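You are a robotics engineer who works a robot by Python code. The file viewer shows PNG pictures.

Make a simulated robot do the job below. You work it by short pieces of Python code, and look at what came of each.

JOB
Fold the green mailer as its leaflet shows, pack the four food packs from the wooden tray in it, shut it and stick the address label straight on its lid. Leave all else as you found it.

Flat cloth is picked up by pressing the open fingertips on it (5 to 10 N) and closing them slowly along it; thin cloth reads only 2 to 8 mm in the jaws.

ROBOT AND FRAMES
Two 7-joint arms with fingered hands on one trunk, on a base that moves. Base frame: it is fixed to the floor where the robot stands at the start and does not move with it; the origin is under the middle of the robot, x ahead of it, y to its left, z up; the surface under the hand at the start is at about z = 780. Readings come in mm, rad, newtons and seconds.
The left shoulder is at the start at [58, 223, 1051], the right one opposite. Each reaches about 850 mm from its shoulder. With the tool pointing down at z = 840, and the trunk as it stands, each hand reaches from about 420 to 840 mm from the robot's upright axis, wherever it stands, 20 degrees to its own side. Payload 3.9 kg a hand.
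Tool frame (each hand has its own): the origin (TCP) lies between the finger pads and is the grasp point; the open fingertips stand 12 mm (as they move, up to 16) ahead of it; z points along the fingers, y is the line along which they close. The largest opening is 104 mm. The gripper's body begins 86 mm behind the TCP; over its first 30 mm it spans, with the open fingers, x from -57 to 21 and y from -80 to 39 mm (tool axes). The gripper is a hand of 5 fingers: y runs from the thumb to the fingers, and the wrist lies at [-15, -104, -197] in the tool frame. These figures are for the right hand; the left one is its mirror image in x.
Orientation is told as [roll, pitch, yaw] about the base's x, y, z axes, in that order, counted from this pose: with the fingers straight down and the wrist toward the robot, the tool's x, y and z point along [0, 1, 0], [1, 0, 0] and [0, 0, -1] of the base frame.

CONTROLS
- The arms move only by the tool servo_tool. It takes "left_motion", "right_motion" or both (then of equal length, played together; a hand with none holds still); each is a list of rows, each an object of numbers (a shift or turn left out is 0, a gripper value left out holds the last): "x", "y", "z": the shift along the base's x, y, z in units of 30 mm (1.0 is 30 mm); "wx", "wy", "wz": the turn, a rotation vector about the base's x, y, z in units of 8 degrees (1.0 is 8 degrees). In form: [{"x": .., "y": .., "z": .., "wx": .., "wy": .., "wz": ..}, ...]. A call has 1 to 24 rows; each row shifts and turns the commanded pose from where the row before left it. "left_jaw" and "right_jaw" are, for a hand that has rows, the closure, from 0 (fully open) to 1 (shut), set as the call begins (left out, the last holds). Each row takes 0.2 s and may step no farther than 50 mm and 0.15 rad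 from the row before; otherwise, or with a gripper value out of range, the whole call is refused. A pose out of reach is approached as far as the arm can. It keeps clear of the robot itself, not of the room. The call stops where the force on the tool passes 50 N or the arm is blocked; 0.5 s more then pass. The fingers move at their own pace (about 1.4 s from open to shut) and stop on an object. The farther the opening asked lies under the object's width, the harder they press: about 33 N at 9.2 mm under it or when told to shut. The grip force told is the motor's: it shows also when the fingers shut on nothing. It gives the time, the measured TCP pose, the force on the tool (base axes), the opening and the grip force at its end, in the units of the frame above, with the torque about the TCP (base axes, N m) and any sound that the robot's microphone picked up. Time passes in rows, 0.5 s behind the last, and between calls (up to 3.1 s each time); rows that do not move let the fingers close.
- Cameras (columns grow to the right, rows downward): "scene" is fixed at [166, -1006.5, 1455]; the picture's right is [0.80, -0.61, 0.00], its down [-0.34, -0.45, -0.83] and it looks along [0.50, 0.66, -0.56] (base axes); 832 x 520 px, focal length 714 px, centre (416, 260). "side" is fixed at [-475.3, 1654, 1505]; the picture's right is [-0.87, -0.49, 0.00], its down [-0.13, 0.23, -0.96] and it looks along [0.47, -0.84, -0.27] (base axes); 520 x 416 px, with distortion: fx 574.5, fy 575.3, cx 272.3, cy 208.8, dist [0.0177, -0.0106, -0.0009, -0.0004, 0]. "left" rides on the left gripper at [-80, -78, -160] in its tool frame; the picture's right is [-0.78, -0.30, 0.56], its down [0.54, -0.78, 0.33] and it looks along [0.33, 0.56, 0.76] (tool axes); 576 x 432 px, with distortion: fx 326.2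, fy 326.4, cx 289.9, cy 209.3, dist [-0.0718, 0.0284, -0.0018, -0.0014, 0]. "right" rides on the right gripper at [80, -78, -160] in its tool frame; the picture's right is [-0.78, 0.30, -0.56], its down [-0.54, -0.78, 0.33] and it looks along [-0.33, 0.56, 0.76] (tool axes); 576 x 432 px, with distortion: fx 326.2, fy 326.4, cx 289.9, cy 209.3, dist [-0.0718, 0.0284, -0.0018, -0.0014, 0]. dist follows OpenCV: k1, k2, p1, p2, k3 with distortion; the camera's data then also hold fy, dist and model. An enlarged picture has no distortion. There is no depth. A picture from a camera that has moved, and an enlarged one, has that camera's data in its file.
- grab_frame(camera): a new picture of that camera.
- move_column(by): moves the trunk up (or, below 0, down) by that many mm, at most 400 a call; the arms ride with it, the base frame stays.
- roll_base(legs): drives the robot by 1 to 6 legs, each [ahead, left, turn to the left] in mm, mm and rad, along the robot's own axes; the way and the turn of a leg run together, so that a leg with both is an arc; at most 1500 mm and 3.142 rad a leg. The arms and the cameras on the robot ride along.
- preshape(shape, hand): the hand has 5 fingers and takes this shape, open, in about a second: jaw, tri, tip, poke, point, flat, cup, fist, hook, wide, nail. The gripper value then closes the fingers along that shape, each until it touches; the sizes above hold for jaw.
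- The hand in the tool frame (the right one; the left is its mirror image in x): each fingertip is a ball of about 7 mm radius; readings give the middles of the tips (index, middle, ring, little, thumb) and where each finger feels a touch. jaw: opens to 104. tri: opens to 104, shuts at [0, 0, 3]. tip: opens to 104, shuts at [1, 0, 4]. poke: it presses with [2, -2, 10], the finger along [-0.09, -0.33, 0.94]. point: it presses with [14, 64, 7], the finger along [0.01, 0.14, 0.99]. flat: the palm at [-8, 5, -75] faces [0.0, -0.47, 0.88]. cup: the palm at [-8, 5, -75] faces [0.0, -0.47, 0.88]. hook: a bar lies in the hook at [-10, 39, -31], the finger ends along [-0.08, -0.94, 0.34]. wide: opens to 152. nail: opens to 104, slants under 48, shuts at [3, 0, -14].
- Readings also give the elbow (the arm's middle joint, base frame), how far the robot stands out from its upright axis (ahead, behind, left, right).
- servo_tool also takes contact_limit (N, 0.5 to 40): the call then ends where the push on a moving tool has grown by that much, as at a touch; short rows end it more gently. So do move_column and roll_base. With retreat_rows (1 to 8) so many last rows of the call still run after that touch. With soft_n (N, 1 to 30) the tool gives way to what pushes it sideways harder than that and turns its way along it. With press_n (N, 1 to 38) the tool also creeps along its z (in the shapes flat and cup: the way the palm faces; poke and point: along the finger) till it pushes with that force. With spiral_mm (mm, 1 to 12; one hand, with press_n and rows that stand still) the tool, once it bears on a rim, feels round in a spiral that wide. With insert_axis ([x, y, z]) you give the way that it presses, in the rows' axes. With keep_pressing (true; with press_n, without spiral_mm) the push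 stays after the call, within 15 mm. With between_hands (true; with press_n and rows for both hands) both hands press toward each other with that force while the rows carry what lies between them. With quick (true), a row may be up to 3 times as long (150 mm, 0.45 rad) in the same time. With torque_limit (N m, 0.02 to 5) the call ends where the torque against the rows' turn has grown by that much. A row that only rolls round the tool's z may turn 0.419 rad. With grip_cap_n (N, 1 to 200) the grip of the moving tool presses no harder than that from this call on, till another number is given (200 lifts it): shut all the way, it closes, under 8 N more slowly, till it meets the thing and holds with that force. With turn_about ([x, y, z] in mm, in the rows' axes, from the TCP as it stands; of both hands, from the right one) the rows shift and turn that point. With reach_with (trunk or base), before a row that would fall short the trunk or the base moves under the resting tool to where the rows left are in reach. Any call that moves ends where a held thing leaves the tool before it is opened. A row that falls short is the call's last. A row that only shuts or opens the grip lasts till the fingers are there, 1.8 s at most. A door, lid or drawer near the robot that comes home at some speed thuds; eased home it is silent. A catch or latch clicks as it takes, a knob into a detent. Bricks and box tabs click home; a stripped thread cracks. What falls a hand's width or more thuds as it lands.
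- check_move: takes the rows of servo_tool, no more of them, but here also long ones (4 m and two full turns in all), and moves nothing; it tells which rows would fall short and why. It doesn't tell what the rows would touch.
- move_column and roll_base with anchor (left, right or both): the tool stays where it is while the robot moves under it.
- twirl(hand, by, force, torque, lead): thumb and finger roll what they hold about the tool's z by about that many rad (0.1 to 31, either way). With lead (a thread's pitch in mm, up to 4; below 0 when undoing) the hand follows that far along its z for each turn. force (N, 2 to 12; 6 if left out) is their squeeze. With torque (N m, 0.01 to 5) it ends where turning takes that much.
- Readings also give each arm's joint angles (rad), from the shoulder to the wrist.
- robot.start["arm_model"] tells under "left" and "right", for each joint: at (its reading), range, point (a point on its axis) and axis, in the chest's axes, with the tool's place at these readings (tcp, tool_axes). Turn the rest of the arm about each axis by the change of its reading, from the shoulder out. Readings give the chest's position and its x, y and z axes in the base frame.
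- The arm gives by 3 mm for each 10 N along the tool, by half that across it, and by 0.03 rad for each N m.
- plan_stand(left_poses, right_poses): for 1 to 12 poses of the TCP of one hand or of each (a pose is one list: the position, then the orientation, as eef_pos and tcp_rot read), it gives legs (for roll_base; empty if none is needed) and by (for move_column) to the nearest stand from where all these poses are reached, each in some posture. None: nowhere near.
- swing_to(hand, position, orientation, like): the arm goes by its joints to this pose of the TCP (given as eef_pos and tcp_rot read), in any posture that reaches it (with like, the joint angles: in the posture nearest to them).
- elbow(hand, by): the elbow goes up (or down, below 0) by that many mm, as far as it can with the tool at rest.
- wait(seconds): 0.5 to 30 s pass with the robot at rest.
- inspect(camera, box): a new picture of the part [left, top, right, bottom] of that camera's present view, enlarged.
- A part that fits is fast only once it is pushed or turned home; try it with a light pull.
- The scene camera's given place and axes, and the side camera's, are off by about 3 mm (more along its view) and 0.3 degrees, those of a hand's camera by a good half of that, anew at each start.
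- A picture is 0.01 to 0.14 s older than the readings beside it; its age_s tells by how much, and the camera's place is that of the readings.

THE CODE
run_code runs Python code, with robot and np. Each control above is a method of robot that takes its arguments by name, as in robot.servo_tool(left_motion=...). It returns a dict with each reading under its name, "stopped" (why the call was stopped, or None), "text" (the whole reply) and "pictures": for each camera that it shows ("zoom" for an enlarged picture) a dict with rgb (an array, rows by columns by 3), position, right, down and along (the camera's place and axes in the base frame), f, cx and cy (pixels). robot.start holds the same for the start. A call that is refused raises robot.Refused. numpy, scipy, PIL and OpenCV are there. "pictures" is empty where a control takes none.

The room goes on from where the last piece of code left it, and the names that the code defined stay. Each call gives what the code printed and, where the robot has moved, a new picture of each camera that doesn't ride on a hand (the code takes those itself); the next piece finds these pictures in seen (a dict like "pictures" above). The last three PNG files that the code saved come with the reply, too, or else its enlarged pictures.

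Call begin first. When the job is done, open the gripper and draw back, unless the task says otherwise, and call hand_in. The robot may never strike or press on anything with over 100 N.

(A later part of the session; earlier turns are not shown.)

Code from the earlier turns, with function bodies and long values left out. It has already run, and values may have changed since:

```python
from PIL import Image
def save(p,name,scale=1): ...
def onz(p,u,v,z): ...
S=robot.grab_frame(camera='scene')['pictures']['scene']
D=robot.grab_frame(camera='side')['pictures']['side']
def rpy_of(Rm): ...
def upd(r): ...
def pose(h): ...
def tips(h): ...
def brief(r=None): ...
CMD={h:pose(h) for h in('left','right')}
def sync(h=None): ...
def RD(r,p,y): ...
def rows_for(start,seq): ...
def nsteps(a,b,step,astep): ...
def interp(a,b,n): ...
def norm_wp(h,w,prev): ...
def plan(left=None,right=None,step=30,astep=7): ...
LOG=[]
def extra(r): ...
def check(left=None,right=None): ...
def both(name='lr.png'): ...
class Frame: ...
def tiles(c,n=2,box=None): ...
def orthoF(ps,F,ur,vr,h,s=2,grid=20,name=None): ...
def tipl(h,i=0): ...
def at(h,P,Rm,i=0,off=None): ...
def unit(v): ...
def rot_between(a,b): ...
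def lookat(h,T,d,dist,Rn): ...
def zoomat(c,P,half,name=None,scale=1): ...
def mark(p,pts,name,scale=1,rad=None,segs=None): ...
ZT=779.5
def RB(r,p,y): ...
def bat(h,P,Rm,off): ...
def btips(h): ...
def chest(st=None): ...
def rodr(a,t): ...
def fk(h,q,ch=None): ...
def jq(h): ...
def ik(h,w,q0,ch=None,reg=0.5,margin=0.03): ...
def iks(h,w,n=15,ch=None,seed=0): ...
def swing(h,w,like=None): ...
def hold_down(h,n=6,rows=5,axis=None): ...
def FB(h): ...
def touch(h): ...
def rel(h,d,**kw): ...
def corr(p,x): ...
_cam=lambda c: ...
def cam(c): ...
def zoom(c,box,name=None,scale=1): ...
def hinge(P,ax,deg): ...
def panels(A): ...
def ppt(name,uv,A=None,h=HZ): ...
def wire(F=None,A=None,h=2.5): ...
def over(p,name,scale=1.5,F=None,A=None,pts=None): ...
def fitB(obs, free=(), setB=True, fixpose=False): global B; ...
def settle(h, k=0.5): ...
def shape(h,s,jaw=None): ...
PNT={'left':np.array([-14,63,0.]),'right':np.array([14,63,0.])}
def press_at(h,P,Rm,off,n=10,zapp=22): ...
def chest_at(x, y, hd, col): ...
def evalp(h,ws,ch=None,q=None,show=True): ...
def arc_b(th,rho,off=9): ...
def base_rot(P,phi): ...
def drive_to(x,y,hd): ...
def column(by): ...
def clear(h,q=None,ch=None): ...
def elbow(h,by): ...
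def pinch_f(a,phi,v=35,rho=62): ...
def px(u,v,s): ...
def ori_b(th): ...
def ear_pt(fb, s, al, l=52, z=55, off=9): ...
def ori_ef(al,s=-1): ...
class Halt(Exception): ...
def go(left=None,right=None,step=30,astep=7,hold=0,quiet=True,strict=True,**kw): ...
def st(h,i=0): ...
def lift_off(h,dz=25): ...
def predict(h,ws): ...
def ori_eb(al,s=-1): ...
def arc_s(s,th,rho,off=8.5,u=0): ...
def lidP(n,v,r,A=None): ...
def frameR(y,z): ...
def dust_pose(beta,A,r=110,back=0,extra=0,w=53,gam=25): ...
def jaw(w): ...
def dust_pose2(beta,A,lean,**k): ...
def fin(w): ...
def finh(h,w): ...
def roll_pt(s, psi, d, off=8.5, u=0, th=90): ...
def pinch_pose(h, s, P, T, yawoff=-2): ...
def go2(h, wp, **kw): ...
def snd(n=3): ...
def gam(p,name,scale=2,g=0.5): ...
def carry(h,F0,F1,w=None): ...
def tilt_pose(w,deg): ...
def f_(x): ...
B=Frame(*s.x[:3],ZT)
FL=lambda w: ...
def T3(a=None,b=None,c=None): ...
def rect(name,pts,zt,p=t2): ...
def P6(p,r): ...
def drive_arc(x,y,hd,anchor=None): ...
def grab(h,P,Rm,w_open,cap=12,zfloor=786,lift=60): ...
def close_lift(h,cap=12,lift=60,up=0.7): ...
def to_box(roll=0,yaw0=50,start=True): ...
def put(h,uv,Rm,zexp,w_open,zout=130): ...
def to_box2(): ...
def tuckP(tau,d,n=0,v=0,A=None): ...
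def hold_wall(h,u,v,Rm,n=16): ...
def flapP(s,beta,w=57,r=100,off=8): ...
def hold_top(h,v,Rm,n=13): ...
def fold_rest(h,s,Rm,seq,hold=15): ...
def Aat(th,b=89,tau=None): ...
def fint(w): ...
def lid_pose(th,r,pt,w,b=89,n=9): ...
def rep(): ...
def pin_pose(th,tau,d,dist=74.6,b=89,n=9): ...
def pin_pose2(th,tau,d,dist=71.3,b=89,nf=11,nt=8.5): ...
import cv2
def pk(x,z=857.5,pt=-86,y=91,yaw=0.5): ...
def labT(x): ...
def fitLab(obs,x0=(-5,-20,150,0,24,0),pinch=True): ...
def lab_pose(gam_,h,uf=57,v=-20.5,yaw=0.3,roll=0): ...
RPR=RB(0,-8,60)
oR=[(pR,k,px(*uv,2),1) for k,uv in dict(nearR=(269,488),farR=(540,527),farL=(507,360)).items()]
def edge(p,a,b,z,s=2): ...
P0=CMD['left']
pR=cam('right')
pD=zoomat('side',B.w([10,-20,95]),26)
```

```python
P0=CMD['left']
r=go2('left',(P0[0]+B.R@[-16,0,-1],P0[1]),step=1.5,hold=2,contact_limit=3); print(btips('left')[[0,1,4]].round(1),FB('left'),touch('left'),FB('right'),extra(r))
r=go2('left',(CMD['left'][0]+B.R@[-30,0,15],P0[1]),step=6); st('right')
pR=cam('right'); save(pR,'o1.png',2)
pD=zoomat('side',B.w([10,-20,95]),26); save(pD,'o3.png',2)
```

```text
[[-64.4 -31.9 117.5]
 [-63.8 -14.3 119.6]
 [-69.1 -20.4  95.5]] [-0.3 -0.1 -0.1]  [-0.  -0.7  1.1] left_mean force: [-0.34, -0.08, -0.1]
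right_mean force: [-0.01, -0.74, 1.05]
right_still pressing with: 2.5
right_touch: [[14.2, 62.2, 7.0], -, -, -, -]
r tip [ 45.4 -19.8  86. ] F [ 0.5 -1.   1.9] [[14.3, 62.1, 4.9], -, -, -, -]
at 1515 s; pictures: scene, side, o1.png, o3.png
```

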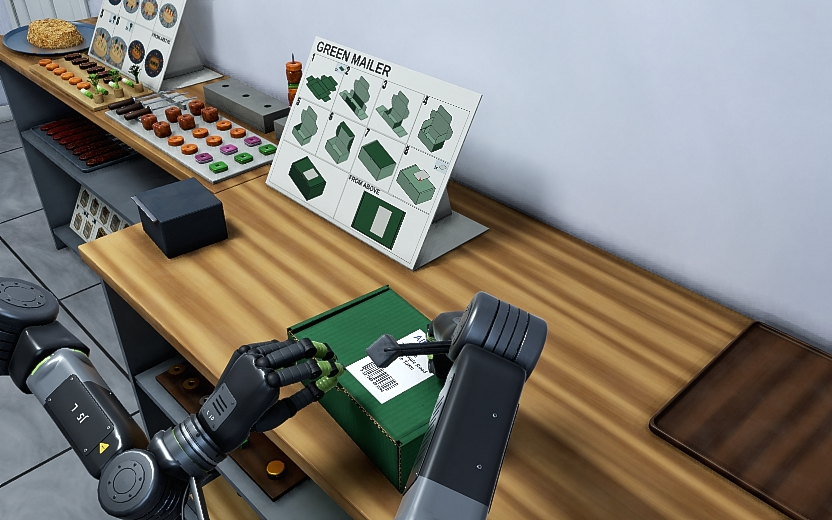

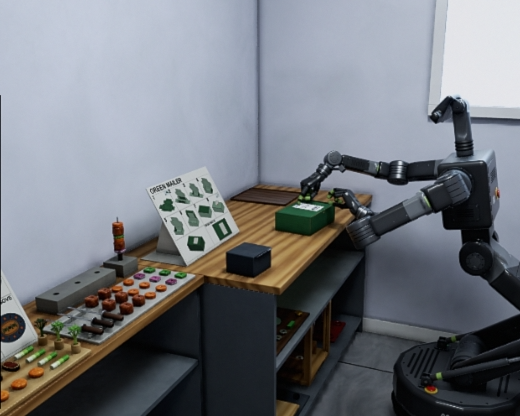

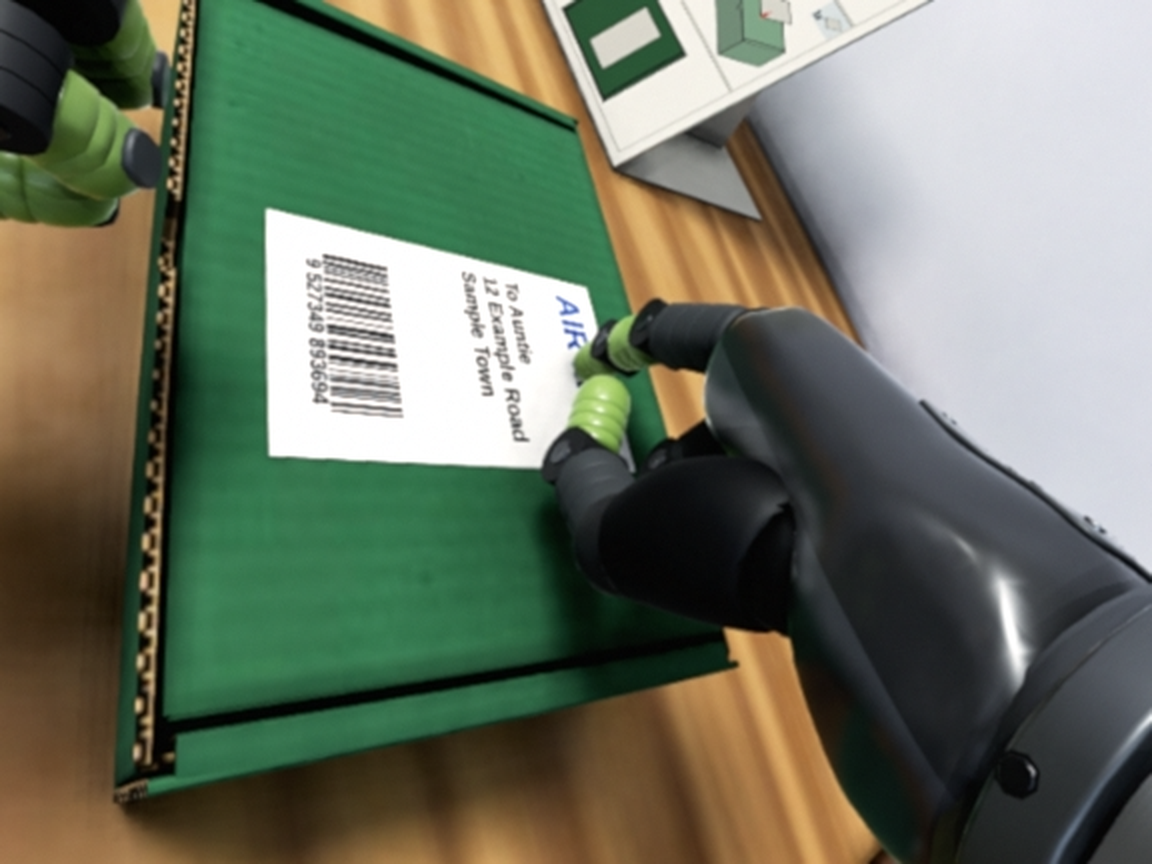

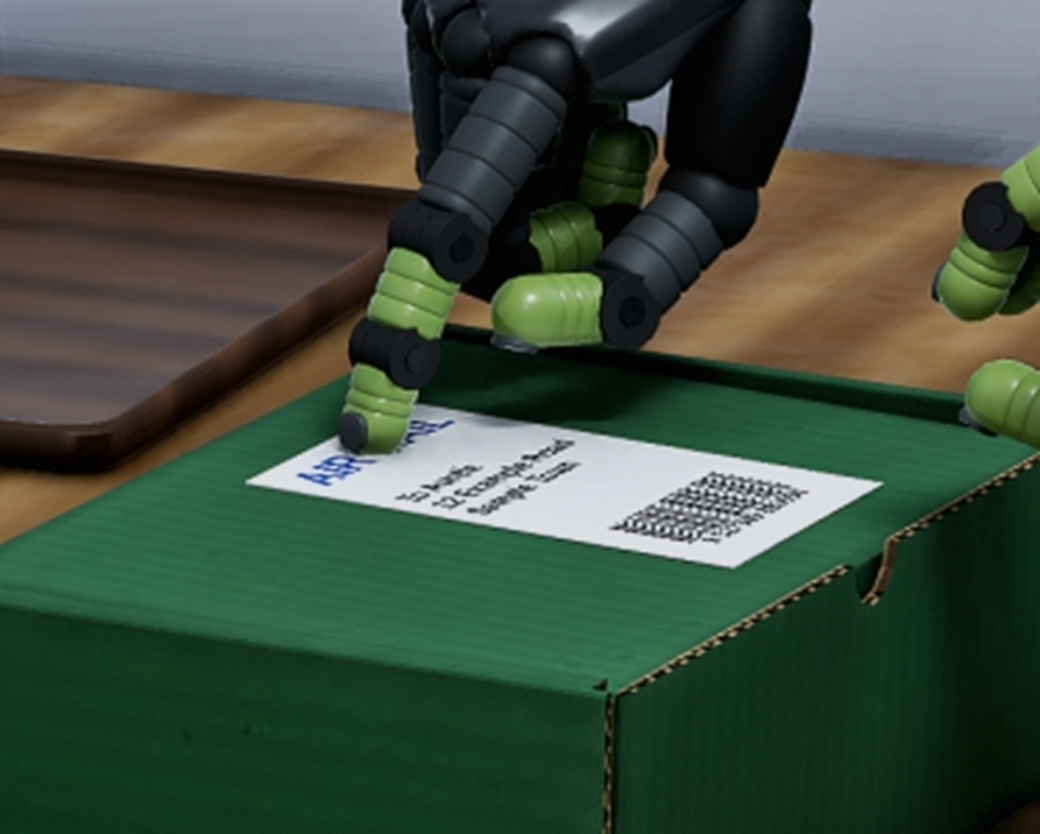

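```python
edge(pR,(266,208),(587,286),80); edge(pR,(269,456),(634,472),80); edge(pR,(269,456),(266,208),80); edge(pR,(634,472),(587,286),80)
print('box'); edge(pR,(165,716),(721,632),80); edge(pR,(721,632),(577,130),80); edge(pR,(125,803),(739,665),82);  edge(pR,(165,716),(198,10),79.5)
im=orthoF(pR,B,(-95,95),(-140,140),80,4,20,'o1.png')
```

```text
[-55.8  14.4  80. ] [60.  18.6 80. ] dir 2.1
[-55.8 -60.5  80. ] [ 58.8 -58.7  80. ] dir 0.86
[-55.8 -60.5  80. ] [-55.8  14.4  80. ] dir 89.98
[ 58.8 -58.7  80. ] [60.  18.6 80. ] dir 89.17
box
[ -75.  -113.3   80. ] [  79.3 -114.2   80. ] dir -0.32
[  79.3 -114.2   80. ] [ 80.8 115.1  80. ] dir 89.63
[ -80.7 -126.2   82. ] [  81.  -125.3   82. ] dir 0.35
[ -75.  -113.3   79.5] [-75.5  89.   79.5] dir 90.14
at 1515 s; pictures: o1.png
```

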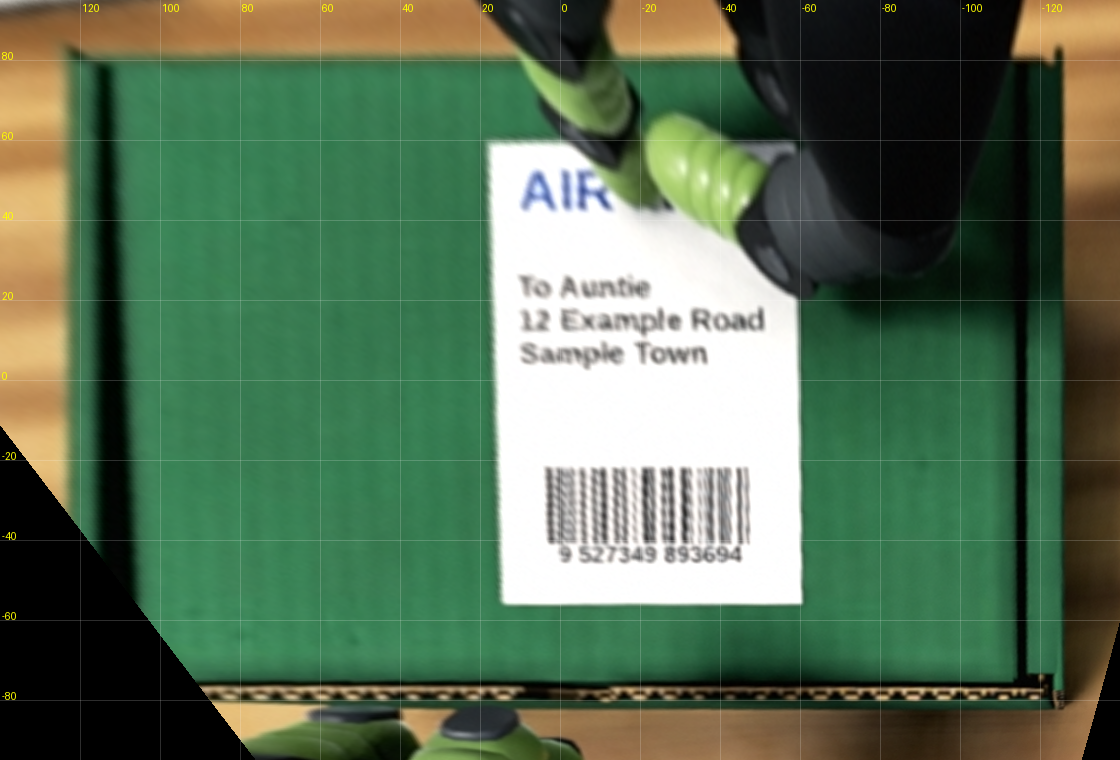

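```python
go(left=[(CMD['left'][0]+[-25,0,50],CMD['left'][1]),(np.array([430,-270,1000.]),RD(0,-65,0))],step=20,astep=4); print(clear('left'))
def press_here(n,rows=6):
    r=upd(robot.servo_tool(right_motion=[{}]*rows,press_n=n,insert_axis=[0,0,-1])); LOG.append(r['text']); sync('right')
    print('  at',btips('right')[0].round(1),r.get('right_mean force'),r['stopped'],[l for l in r['text'].split('\n') if 'sound' in l.lower() or 'heard' in l.lower()])
def dab(u,v,n=8):
    settle('right',0.5)
    go(right=bat('right',[u,v,97],RPR,PNT['right']),step=12)
    import io,contextlib
    with contextlib.redirect_stdout(io.StringIO()):
        go2('right',bat('right',[u,v,80],RPR,PNT['right']),step=2.5,contact_limit=2)
    z0=btips('right')[0][2]; print('touch',round(z0,1),end='')
    press_here(n); lift_off('right',14)
press_here(8); lift_off('right',14)
dab(2,-21,8)
pR=cam('right'); save(pR,'o1.png',2)
pD=zoomat('side',B.w([0,0,70]),42); save(pD,'o3.png',2)
```

```text
{'label': 279, 'table': 937, 'leaflet': 513, 'wall': 816}
  at [ 46.9 -19.9  84.3] [-0.5, -0.88, 4.97] None []
touch 86.9  at [  5.7 -22.   84. ] [-0.58, -1.41, 5.27] None []
at 1528 s; pictures: scene, side, o1.png, o3.png
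```

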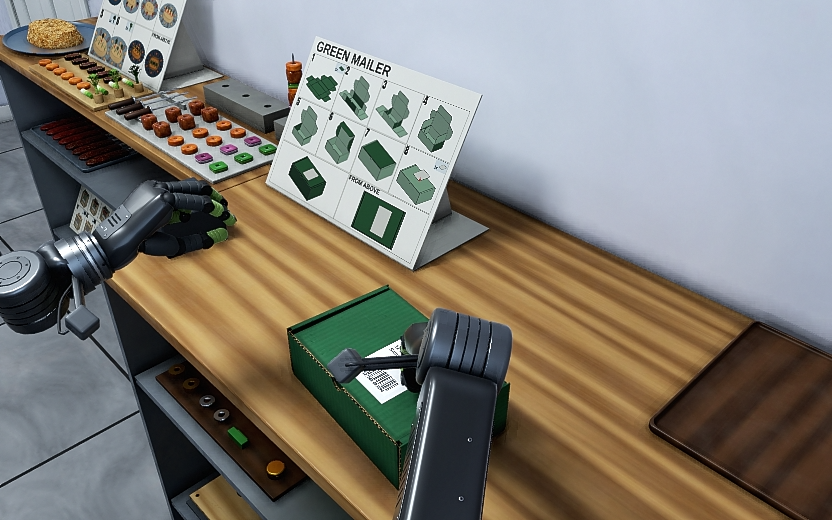

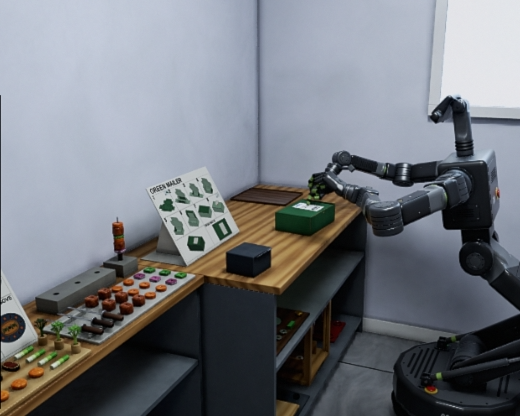

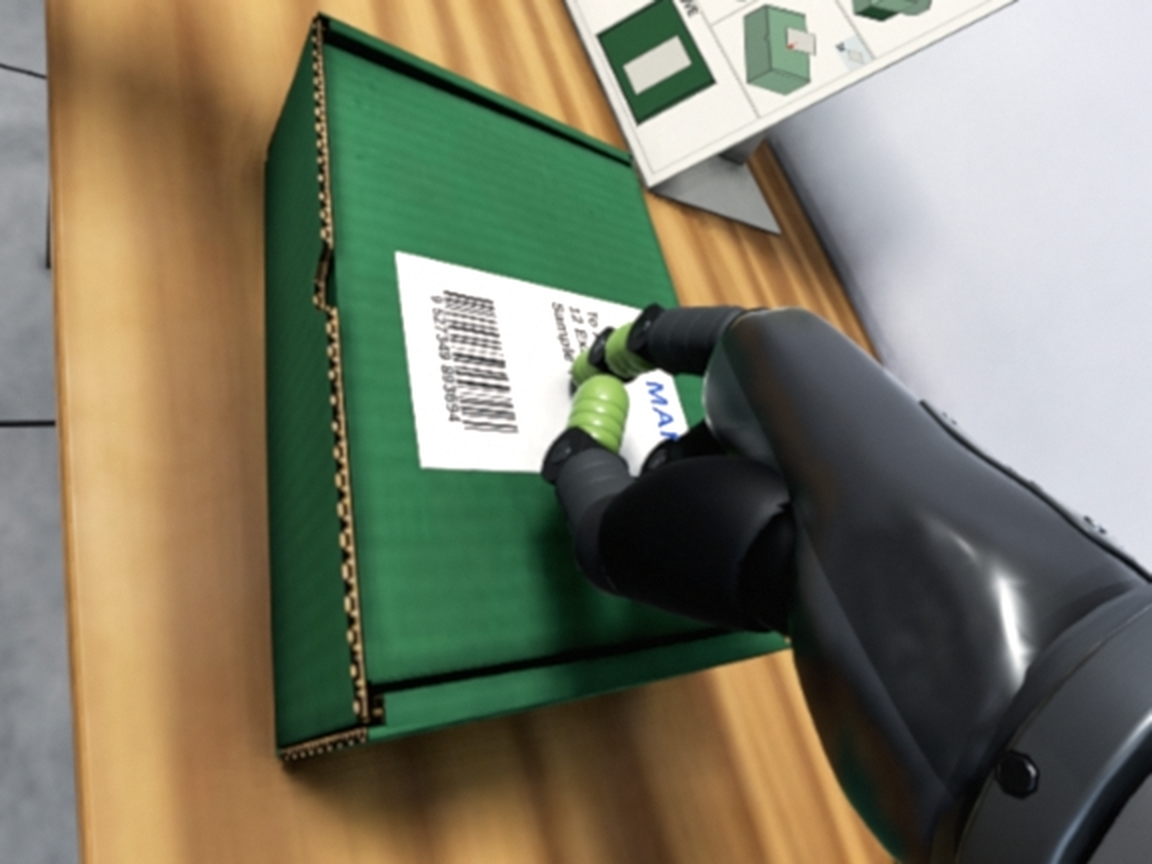

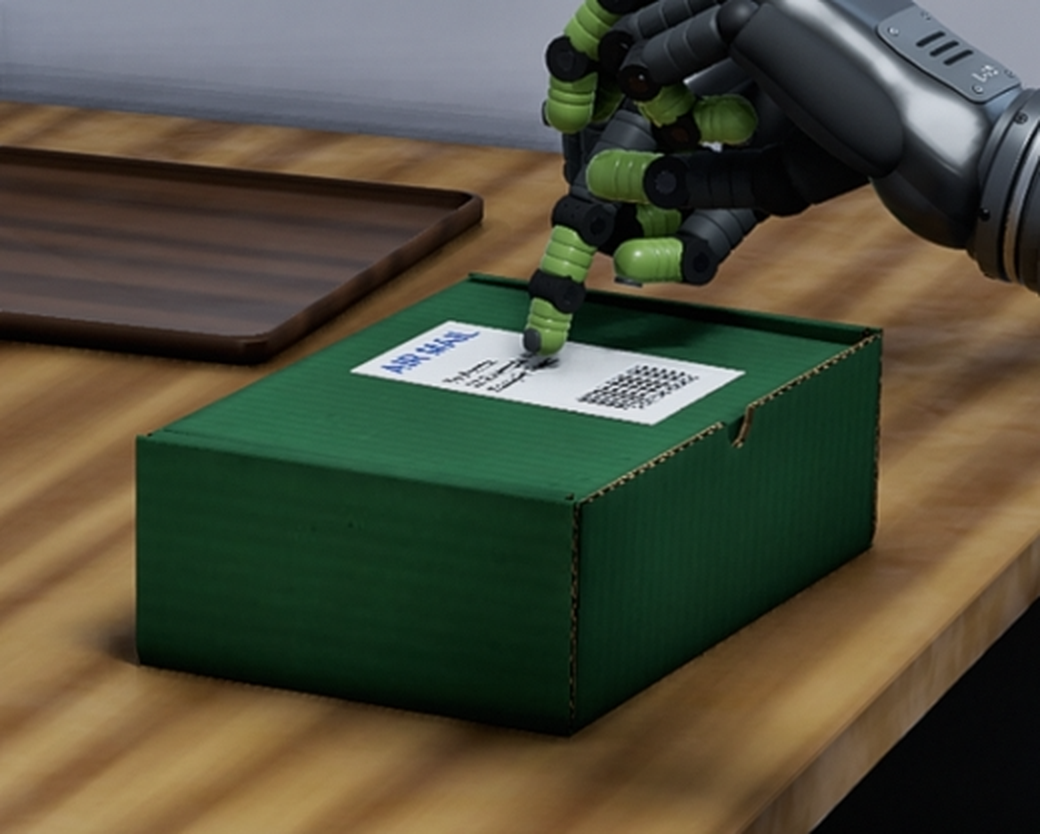

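```python
def dab(u,v,n=9,rows=9):
    settle('right',0.5)
    go(right=bat('right',[u,v,97],RPR,PNT['right']),step=12)
    import io,contextlib
    with contextlib.redirect_stdout(io.StringIO()):
        go2('right',bat('right',[u,v,80],RPR,PNT['right']),step=2.5,contact_limit=2)
    z0=btips('right')[0][2]; print('touch',round(z0,1),end='')
    press_here(n,rows); print('      end F',FB('right')); lift_off('right',16)
for u,v in ((0,7),(47,8),(47,-49),(0,-50),(-45,-50),(-45,-22),(-45,6),(0,-21)):
    dab(u-1,v)
go(right=(CMD['right'][0]+[0,0,45],CMD['right'][1]),step=15)
pR=cam('right'); save(pR,'o1.png',2)
pD=zoomat('side',B.w([0,0,70]),42); save(pD,'o3.png',2)
```

```text
touch 85.0  at [-0.7  9.1 84. ] [-0.91, -1.51, 6.0] None []
      end F [-0.9 -1.5  6. ]
touch 87.0  at [45.5  8.5 85.9] [-0.73, -1.14, 6.66] None []
      end F [-0.7 -1.1  6.7]
touch 86.9  at [ 46.8 -47.7  86.7] [-0.71, -1.14, 6.07] None []
      end F [-0.7 -1.1  6.1]
touch 85.6  at [ -0.4 -49.   84.2] [-0.67, -1.27, 6.78] None []
      end F [-0.7 -1.3  6.8]
touch 83.9  at [-45.7 -50.6  82.5] [-0.63, -1.45, 6.97] None []
      end F [-0.6 -1.4  7. ]
touch 83.3  at [-46.  -21.5  83.1] [-0.79, -0.96, 6.55] None []
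      end F [-0.8 -1.   6.5]
touch 84.4  at [-45.    5.9  82.5] [-0.6, -1.2, 6.23] None []
      end F [-0.6 -1.2  6.2]
touch 85.3  at [ -0.2 -20.5  83.8] [-0.8, -1.56, 6.72] None []
      end F [-0.8 -1.6  6.7]
at 1580 s; pictures: scene, side, o1.png, o3.png
```

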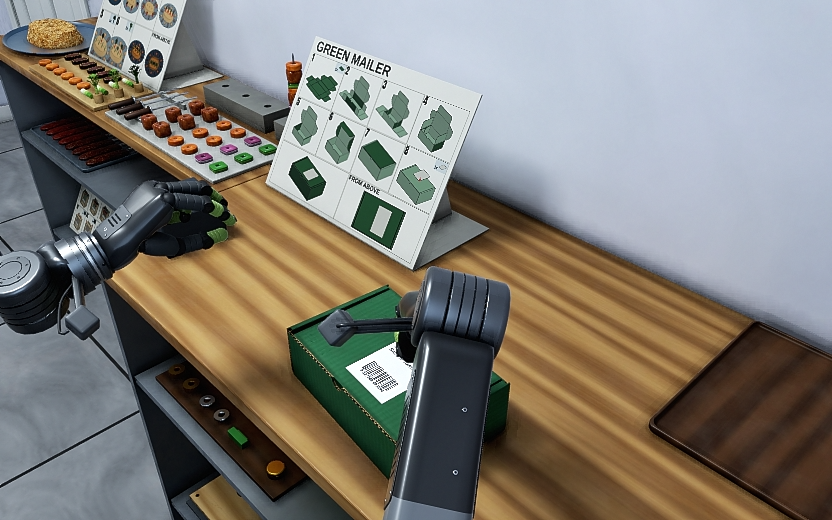

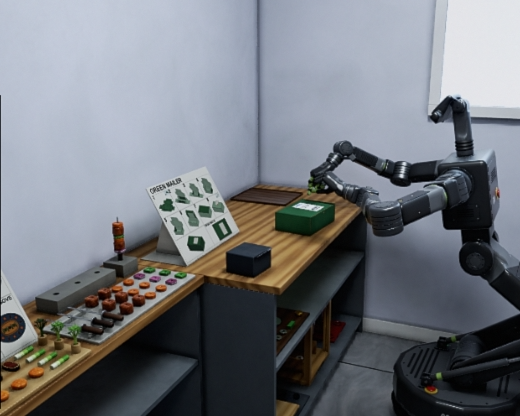

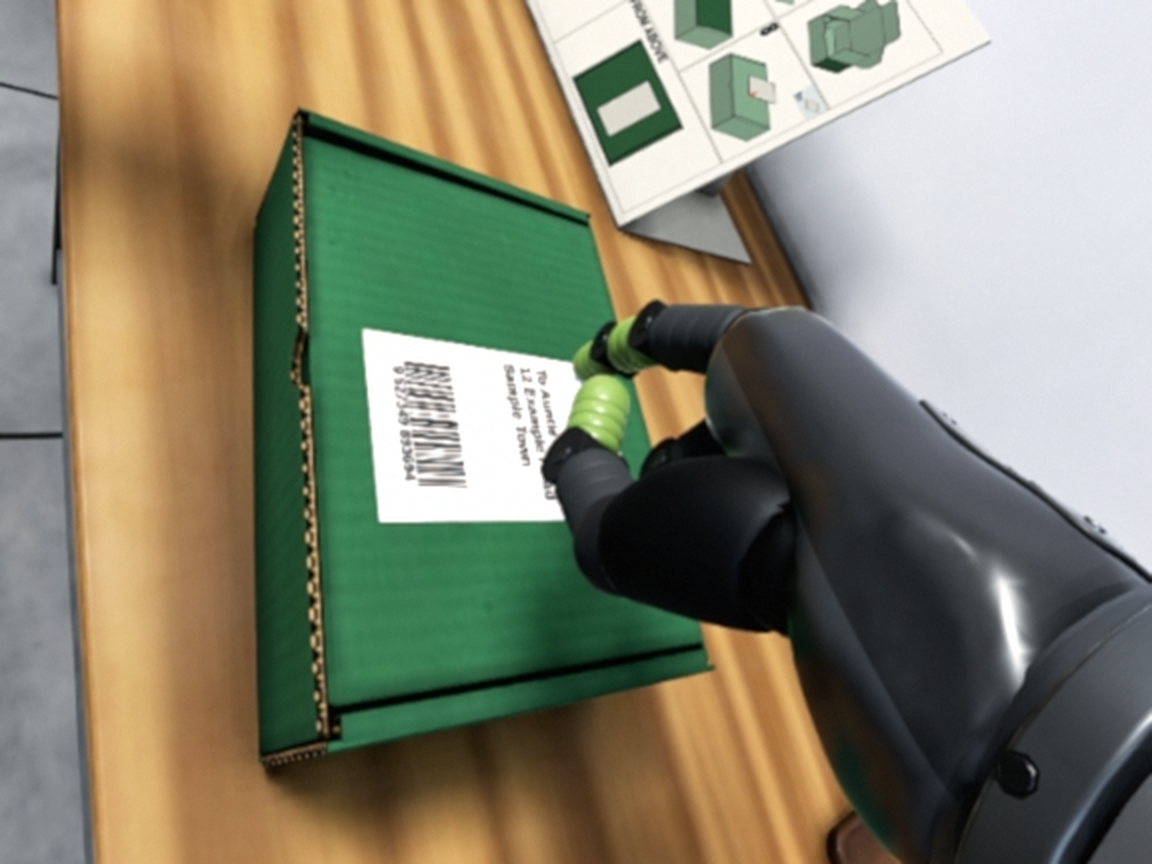

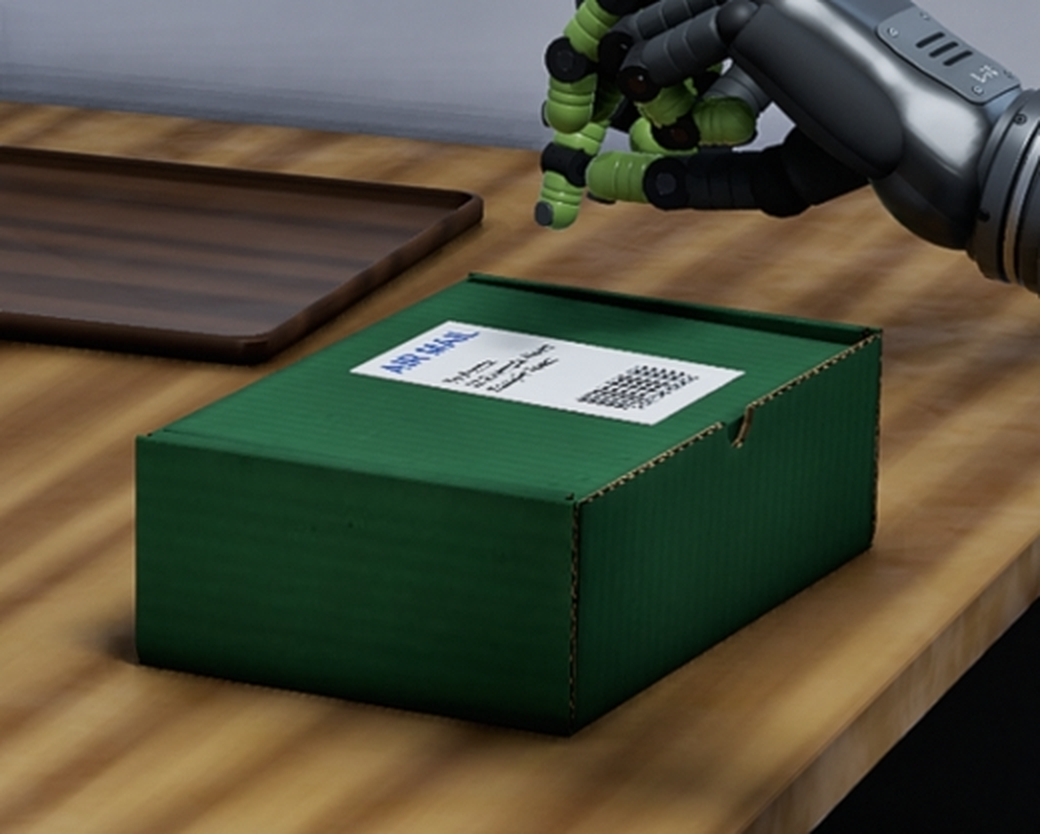

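```python
before=zoomat('side',B.w([0,-20,80]),22)
go(right=bat('right',[-3,-21,97],RPR,PNT['right']),step=12)
r=go2('right',bat('right',[-3,-21,80],RPR,PNT['right']),step=2,contact_limit=1.2); st('right')
for k in range(2):
    r=upd(robot.servo_tool(right_motion=[{}]*2+[{'x':1/30}]*4+[{}]*2,press_n=2,insert_axis=[0,0,-1])); sync('right'); print(btips('right')[0],r['right_wrist_force'],r.get('right_mean force'),touch('right'))
lift_off('right',20); go(right=(CMD['right'][0]+[0,0,45],CMD['right'][1]),step=15)
after=zoomat('side',B.w([0,-20,80]),22)
def corners(p):
    im=p['rgb'].astype(int); m=((im.min(2)>150)&(np.ptp(im,axis=2)<40)).astype(np.uint8); m=cv2.morphologyEx(m,cv2.MORPH_CLOSE,np.ones((9,9),np.uint8))
    c=max(cv2.findContours(m,cv2.RETR_EXTERNAL,cv2.CHAIN_APPROX_NONE)[0],key=cv2.contourArea)[:,0]
    return [c[c[:,0].argmin()].tolist(),c[c[:,0].argmax()].tolist(),c[c[:,1].argmin()].tolist(),c[c[:,1].argmax()].tolist()]
print(corners(before),corners(after))
Image.fromarray(np.hstack([before['rgb'],after['rgb']])).resize((1560,624)).save('o1.png')
```

```text
STOP stopped in row 8 (right hand): the force on the tool changed by as much as was asked; the 
r tip [ -2.3 -20.7  84.6] F [0.7 0.5 1.2] [[14.2, 61.3, 5.7], -, -, -, -] stopped in row 8 (right hand): the force on the tool changed
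[  0.2 -20.4  83.3] [-0.5, -0.5, 1.8] [-1.03, 0.58, 1.75] [[14.6, 62.5, 4.9], -, -, -, -]
[  3.8 -22.1  86.1] [-0.9, 0.3, 1.0] [-1.24, 0.05, 2.34] [[13.5, 60.8, 5.4], -, -, -, -]
[[75, 199], [447, 201], [168, 152], [355, 249]] [[75, 199], [447, 201], [166, 153], [355, 249]]
at 1590 s; pictures: scene, side, o1.png
```

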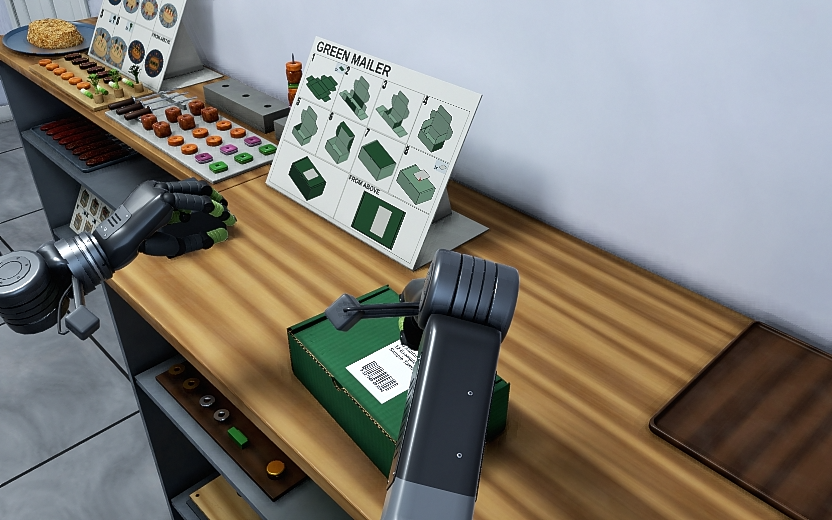

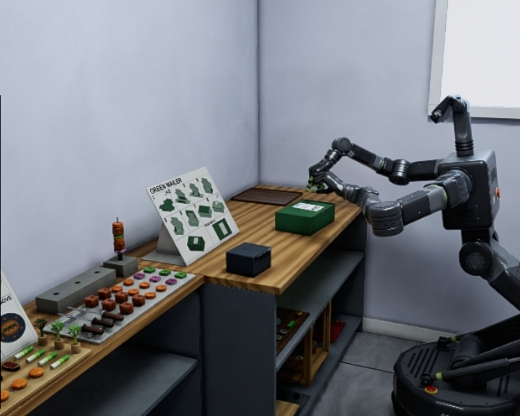

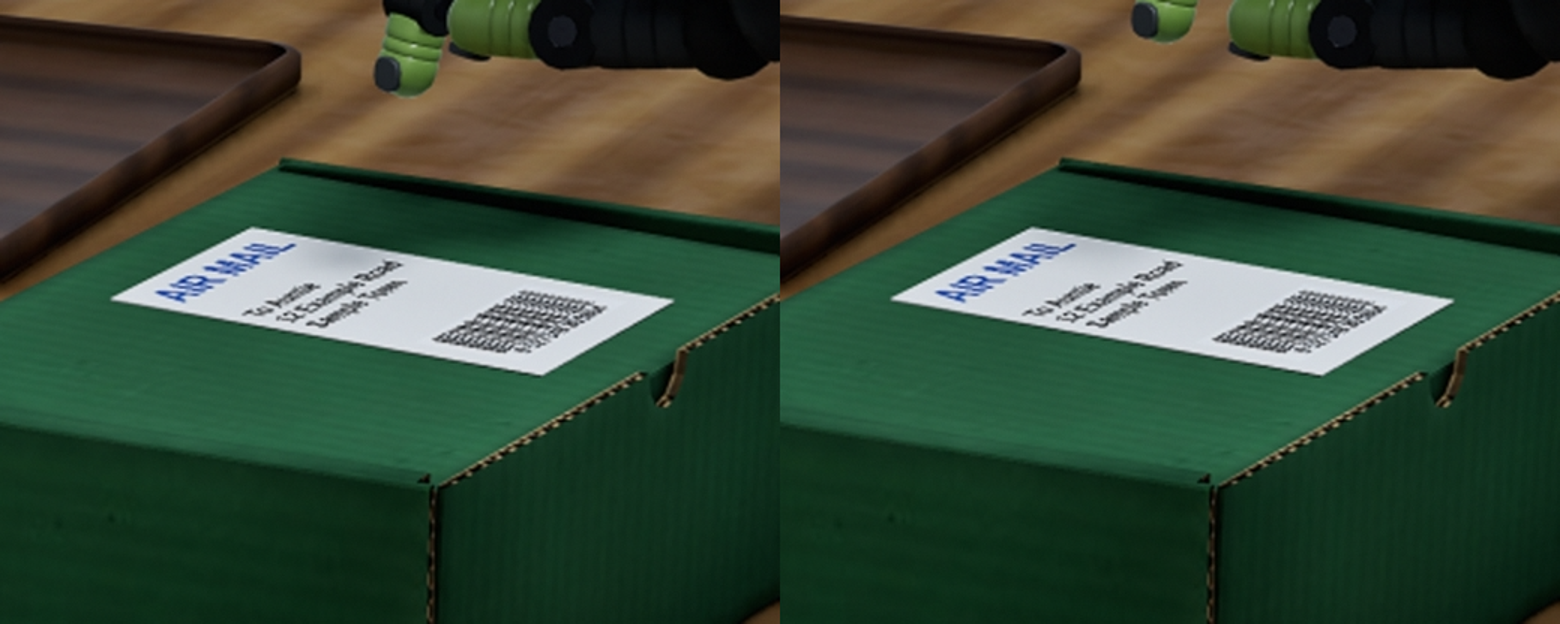

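```python
dab(-1,-21,13,12)
go(right=bat('right',[-25,-21,96],RPR,PNT['right']),step=12)
r=go2('right',bat('right',[-25,-21,80],RPR,PNT['right']),step=2,contact_limit=1.2); st('right')
for k in range(2):
    r=upd(robot.servo_tool(right_motion=[{}]*2+[{'x':2.5/30}]*8+[{}]*2,press_n=2,insert_axis=[0,0,-1])); sync('right'); print(btips('right')[0],r['right_wrist_force'],r.get('right_mean force'),touch('right'))
lift_off('right',20); go(right=(CMD['right'][0]+[0,0,45],CMD['right'][1]),step=15)
after=zoomat('side',B.w([0,-20,80]),22)
print(corners(before),corners(after))
Image.fromarray(np.hstack([before['rgb'],after['rgb']])).resize((1560,624)).save('o1.png')
```

```text
touch 85.8  at [ -0.4 -19.4  84.5] [-1.48, -3.0, 9.89] None []
      end F [-1.5 -3.   9.9]
STOP stopped in row 9 (right hand): the force on the tool changed by as much as was asked; the 
r tip [-24.7 -19.5  84.6] F [-0.2  0.   1. ] [[14.5, 61.9, 5.5], -, -, -, -] stopped in row 9 (right hand): the force on the tool changed
[ -6.  -19.3  84.9] [-1.0, 0.6, 1.7] [-1.1, 0.53, 2.53] [[13.7, 62.2, 5.9], -, -, -, -]
[ 14.1 -20.4  85.4] [-1.0, -0.4, 2.5] [-1.22, -0.24, 1.79] [[12.9, 62.6, 4.6], -, -, -, -]
[[75, 199], [447, 201], [168, 152], [355, 249]] [[75, 199], [447, 201], [166, 153], [355, 249]]
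at 1608 s; pictures: scene, side, o1.png
```

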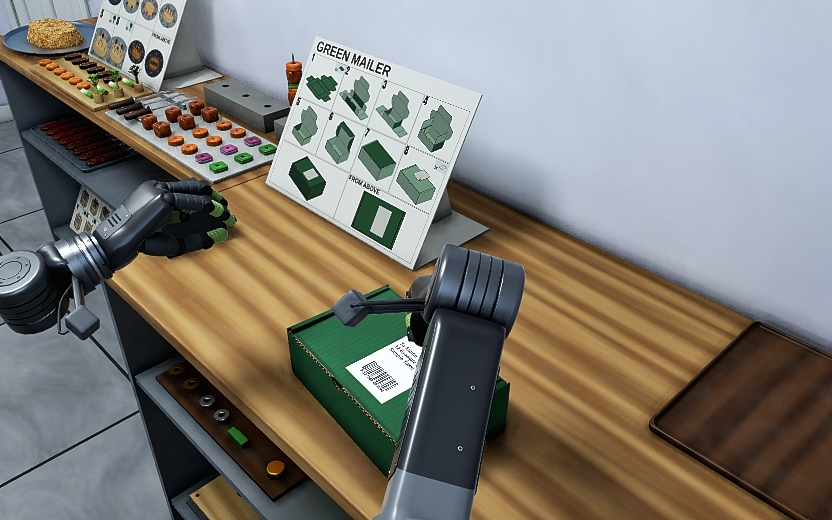

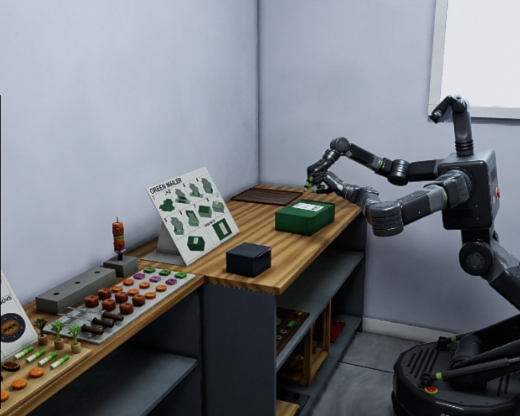

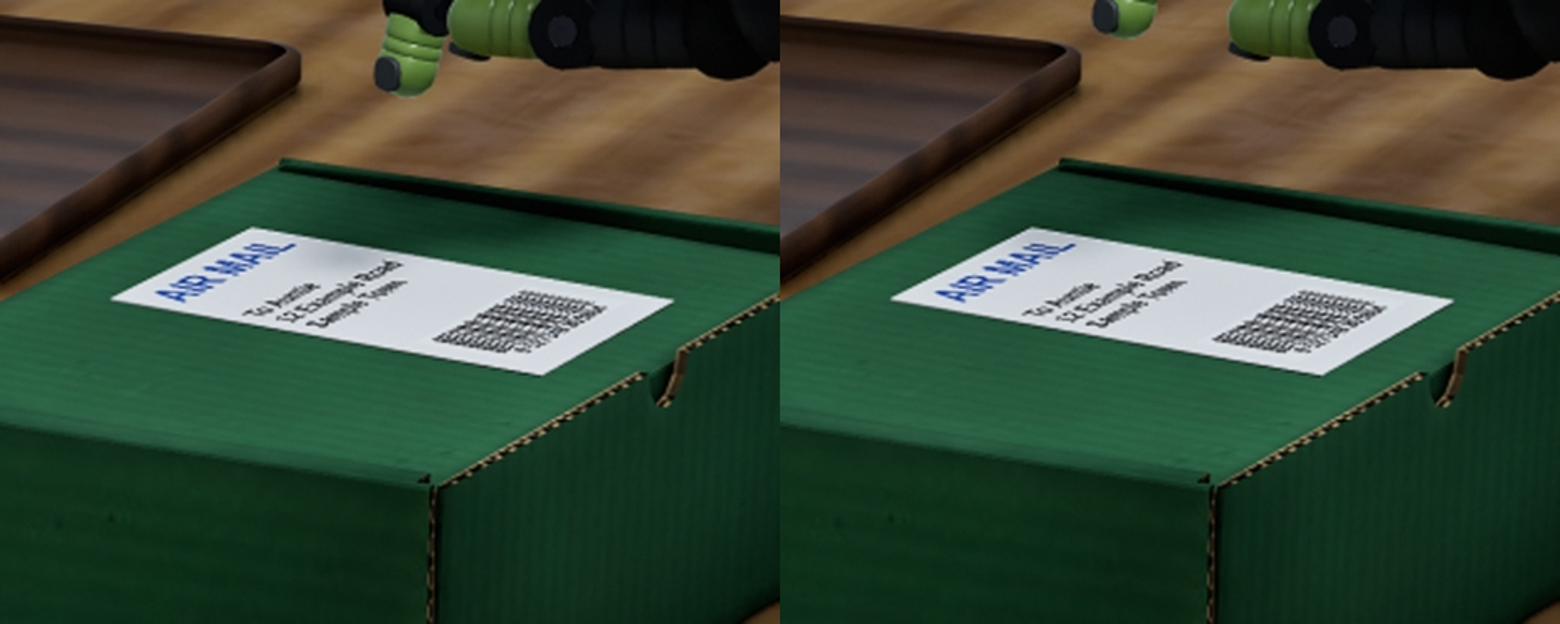

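```python
go(right=[(CMD['right'][0]+[0,0,60],CMD['right'][1]),(np.array([450,-650,1020.]),RD(0,-15,10))],step=25,astep=6)
shape('right','jaw',jaw=0.0); shape('left','jaw',jaw=0.0)
drive_arc(-300,-330,0.05)
r=upd(robot.wait(seconds=25)); brief(); print(touch('left'),touch('right'),extra(r))
E=cam('scene'); E2=cam('side')
Image.fromarray(np.vstack([S['rgb'],E['rgb']])).save('o1.png')
Image.fromarray(np.hstack([D['rgb'],E2['rgb']])).resize((1560,624)).save('o2.png')
pS=zoomat('scene',B.w([0,0,45]),175); save(pS,'o3.png',1.4)
```

```text
right jaw 98.0 [[6.2, 57.9, 2.4], [-11.4, 59.2, 3.7], [-26.9, 60.2, -0.1], [-42.8, 57.3, -19.3], [-0.4, -60.1, 0.4]]
left jaw 96.5 [[-6.2, 58.0, 3.4], [11.5, 58.6, 4.1], [27.5, 60.1, 0.4], [43.6, 56.7, -18.9], [0.0, -59.3, 2.3]]
base [-300.2, -331.3, 0.047] None 
   R [ 274. -461. 1020.] elb [47.7, -725.9, 998.5] {'label': 617, 'table': 937, 'leaflet': 717, 'wall': 373}
L p=[256.5 -79.7 999.2] rpy=[ -0.3 -64.8   0.5] F=[ 0.5 -0.1 -0.3] w=96.5 g=0.1 elb=[-127.  196. 1004.]
R p=[ 274.1 -460.6 1020.4] rpy=[  0.  -15.    9.6] F=[-0.5 -0.2  0.2] w=98.0 g=0.0 elb=[  48. -726.  998.]
t=1644.4 stopped=None
  left_mean force: [0.01, 0.02, 0.04]
right_mean force: [-0.02, -0.02, -0.04]
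at 1648 s; pictures: scene, side, o1.png, o2.png, o3.png
```

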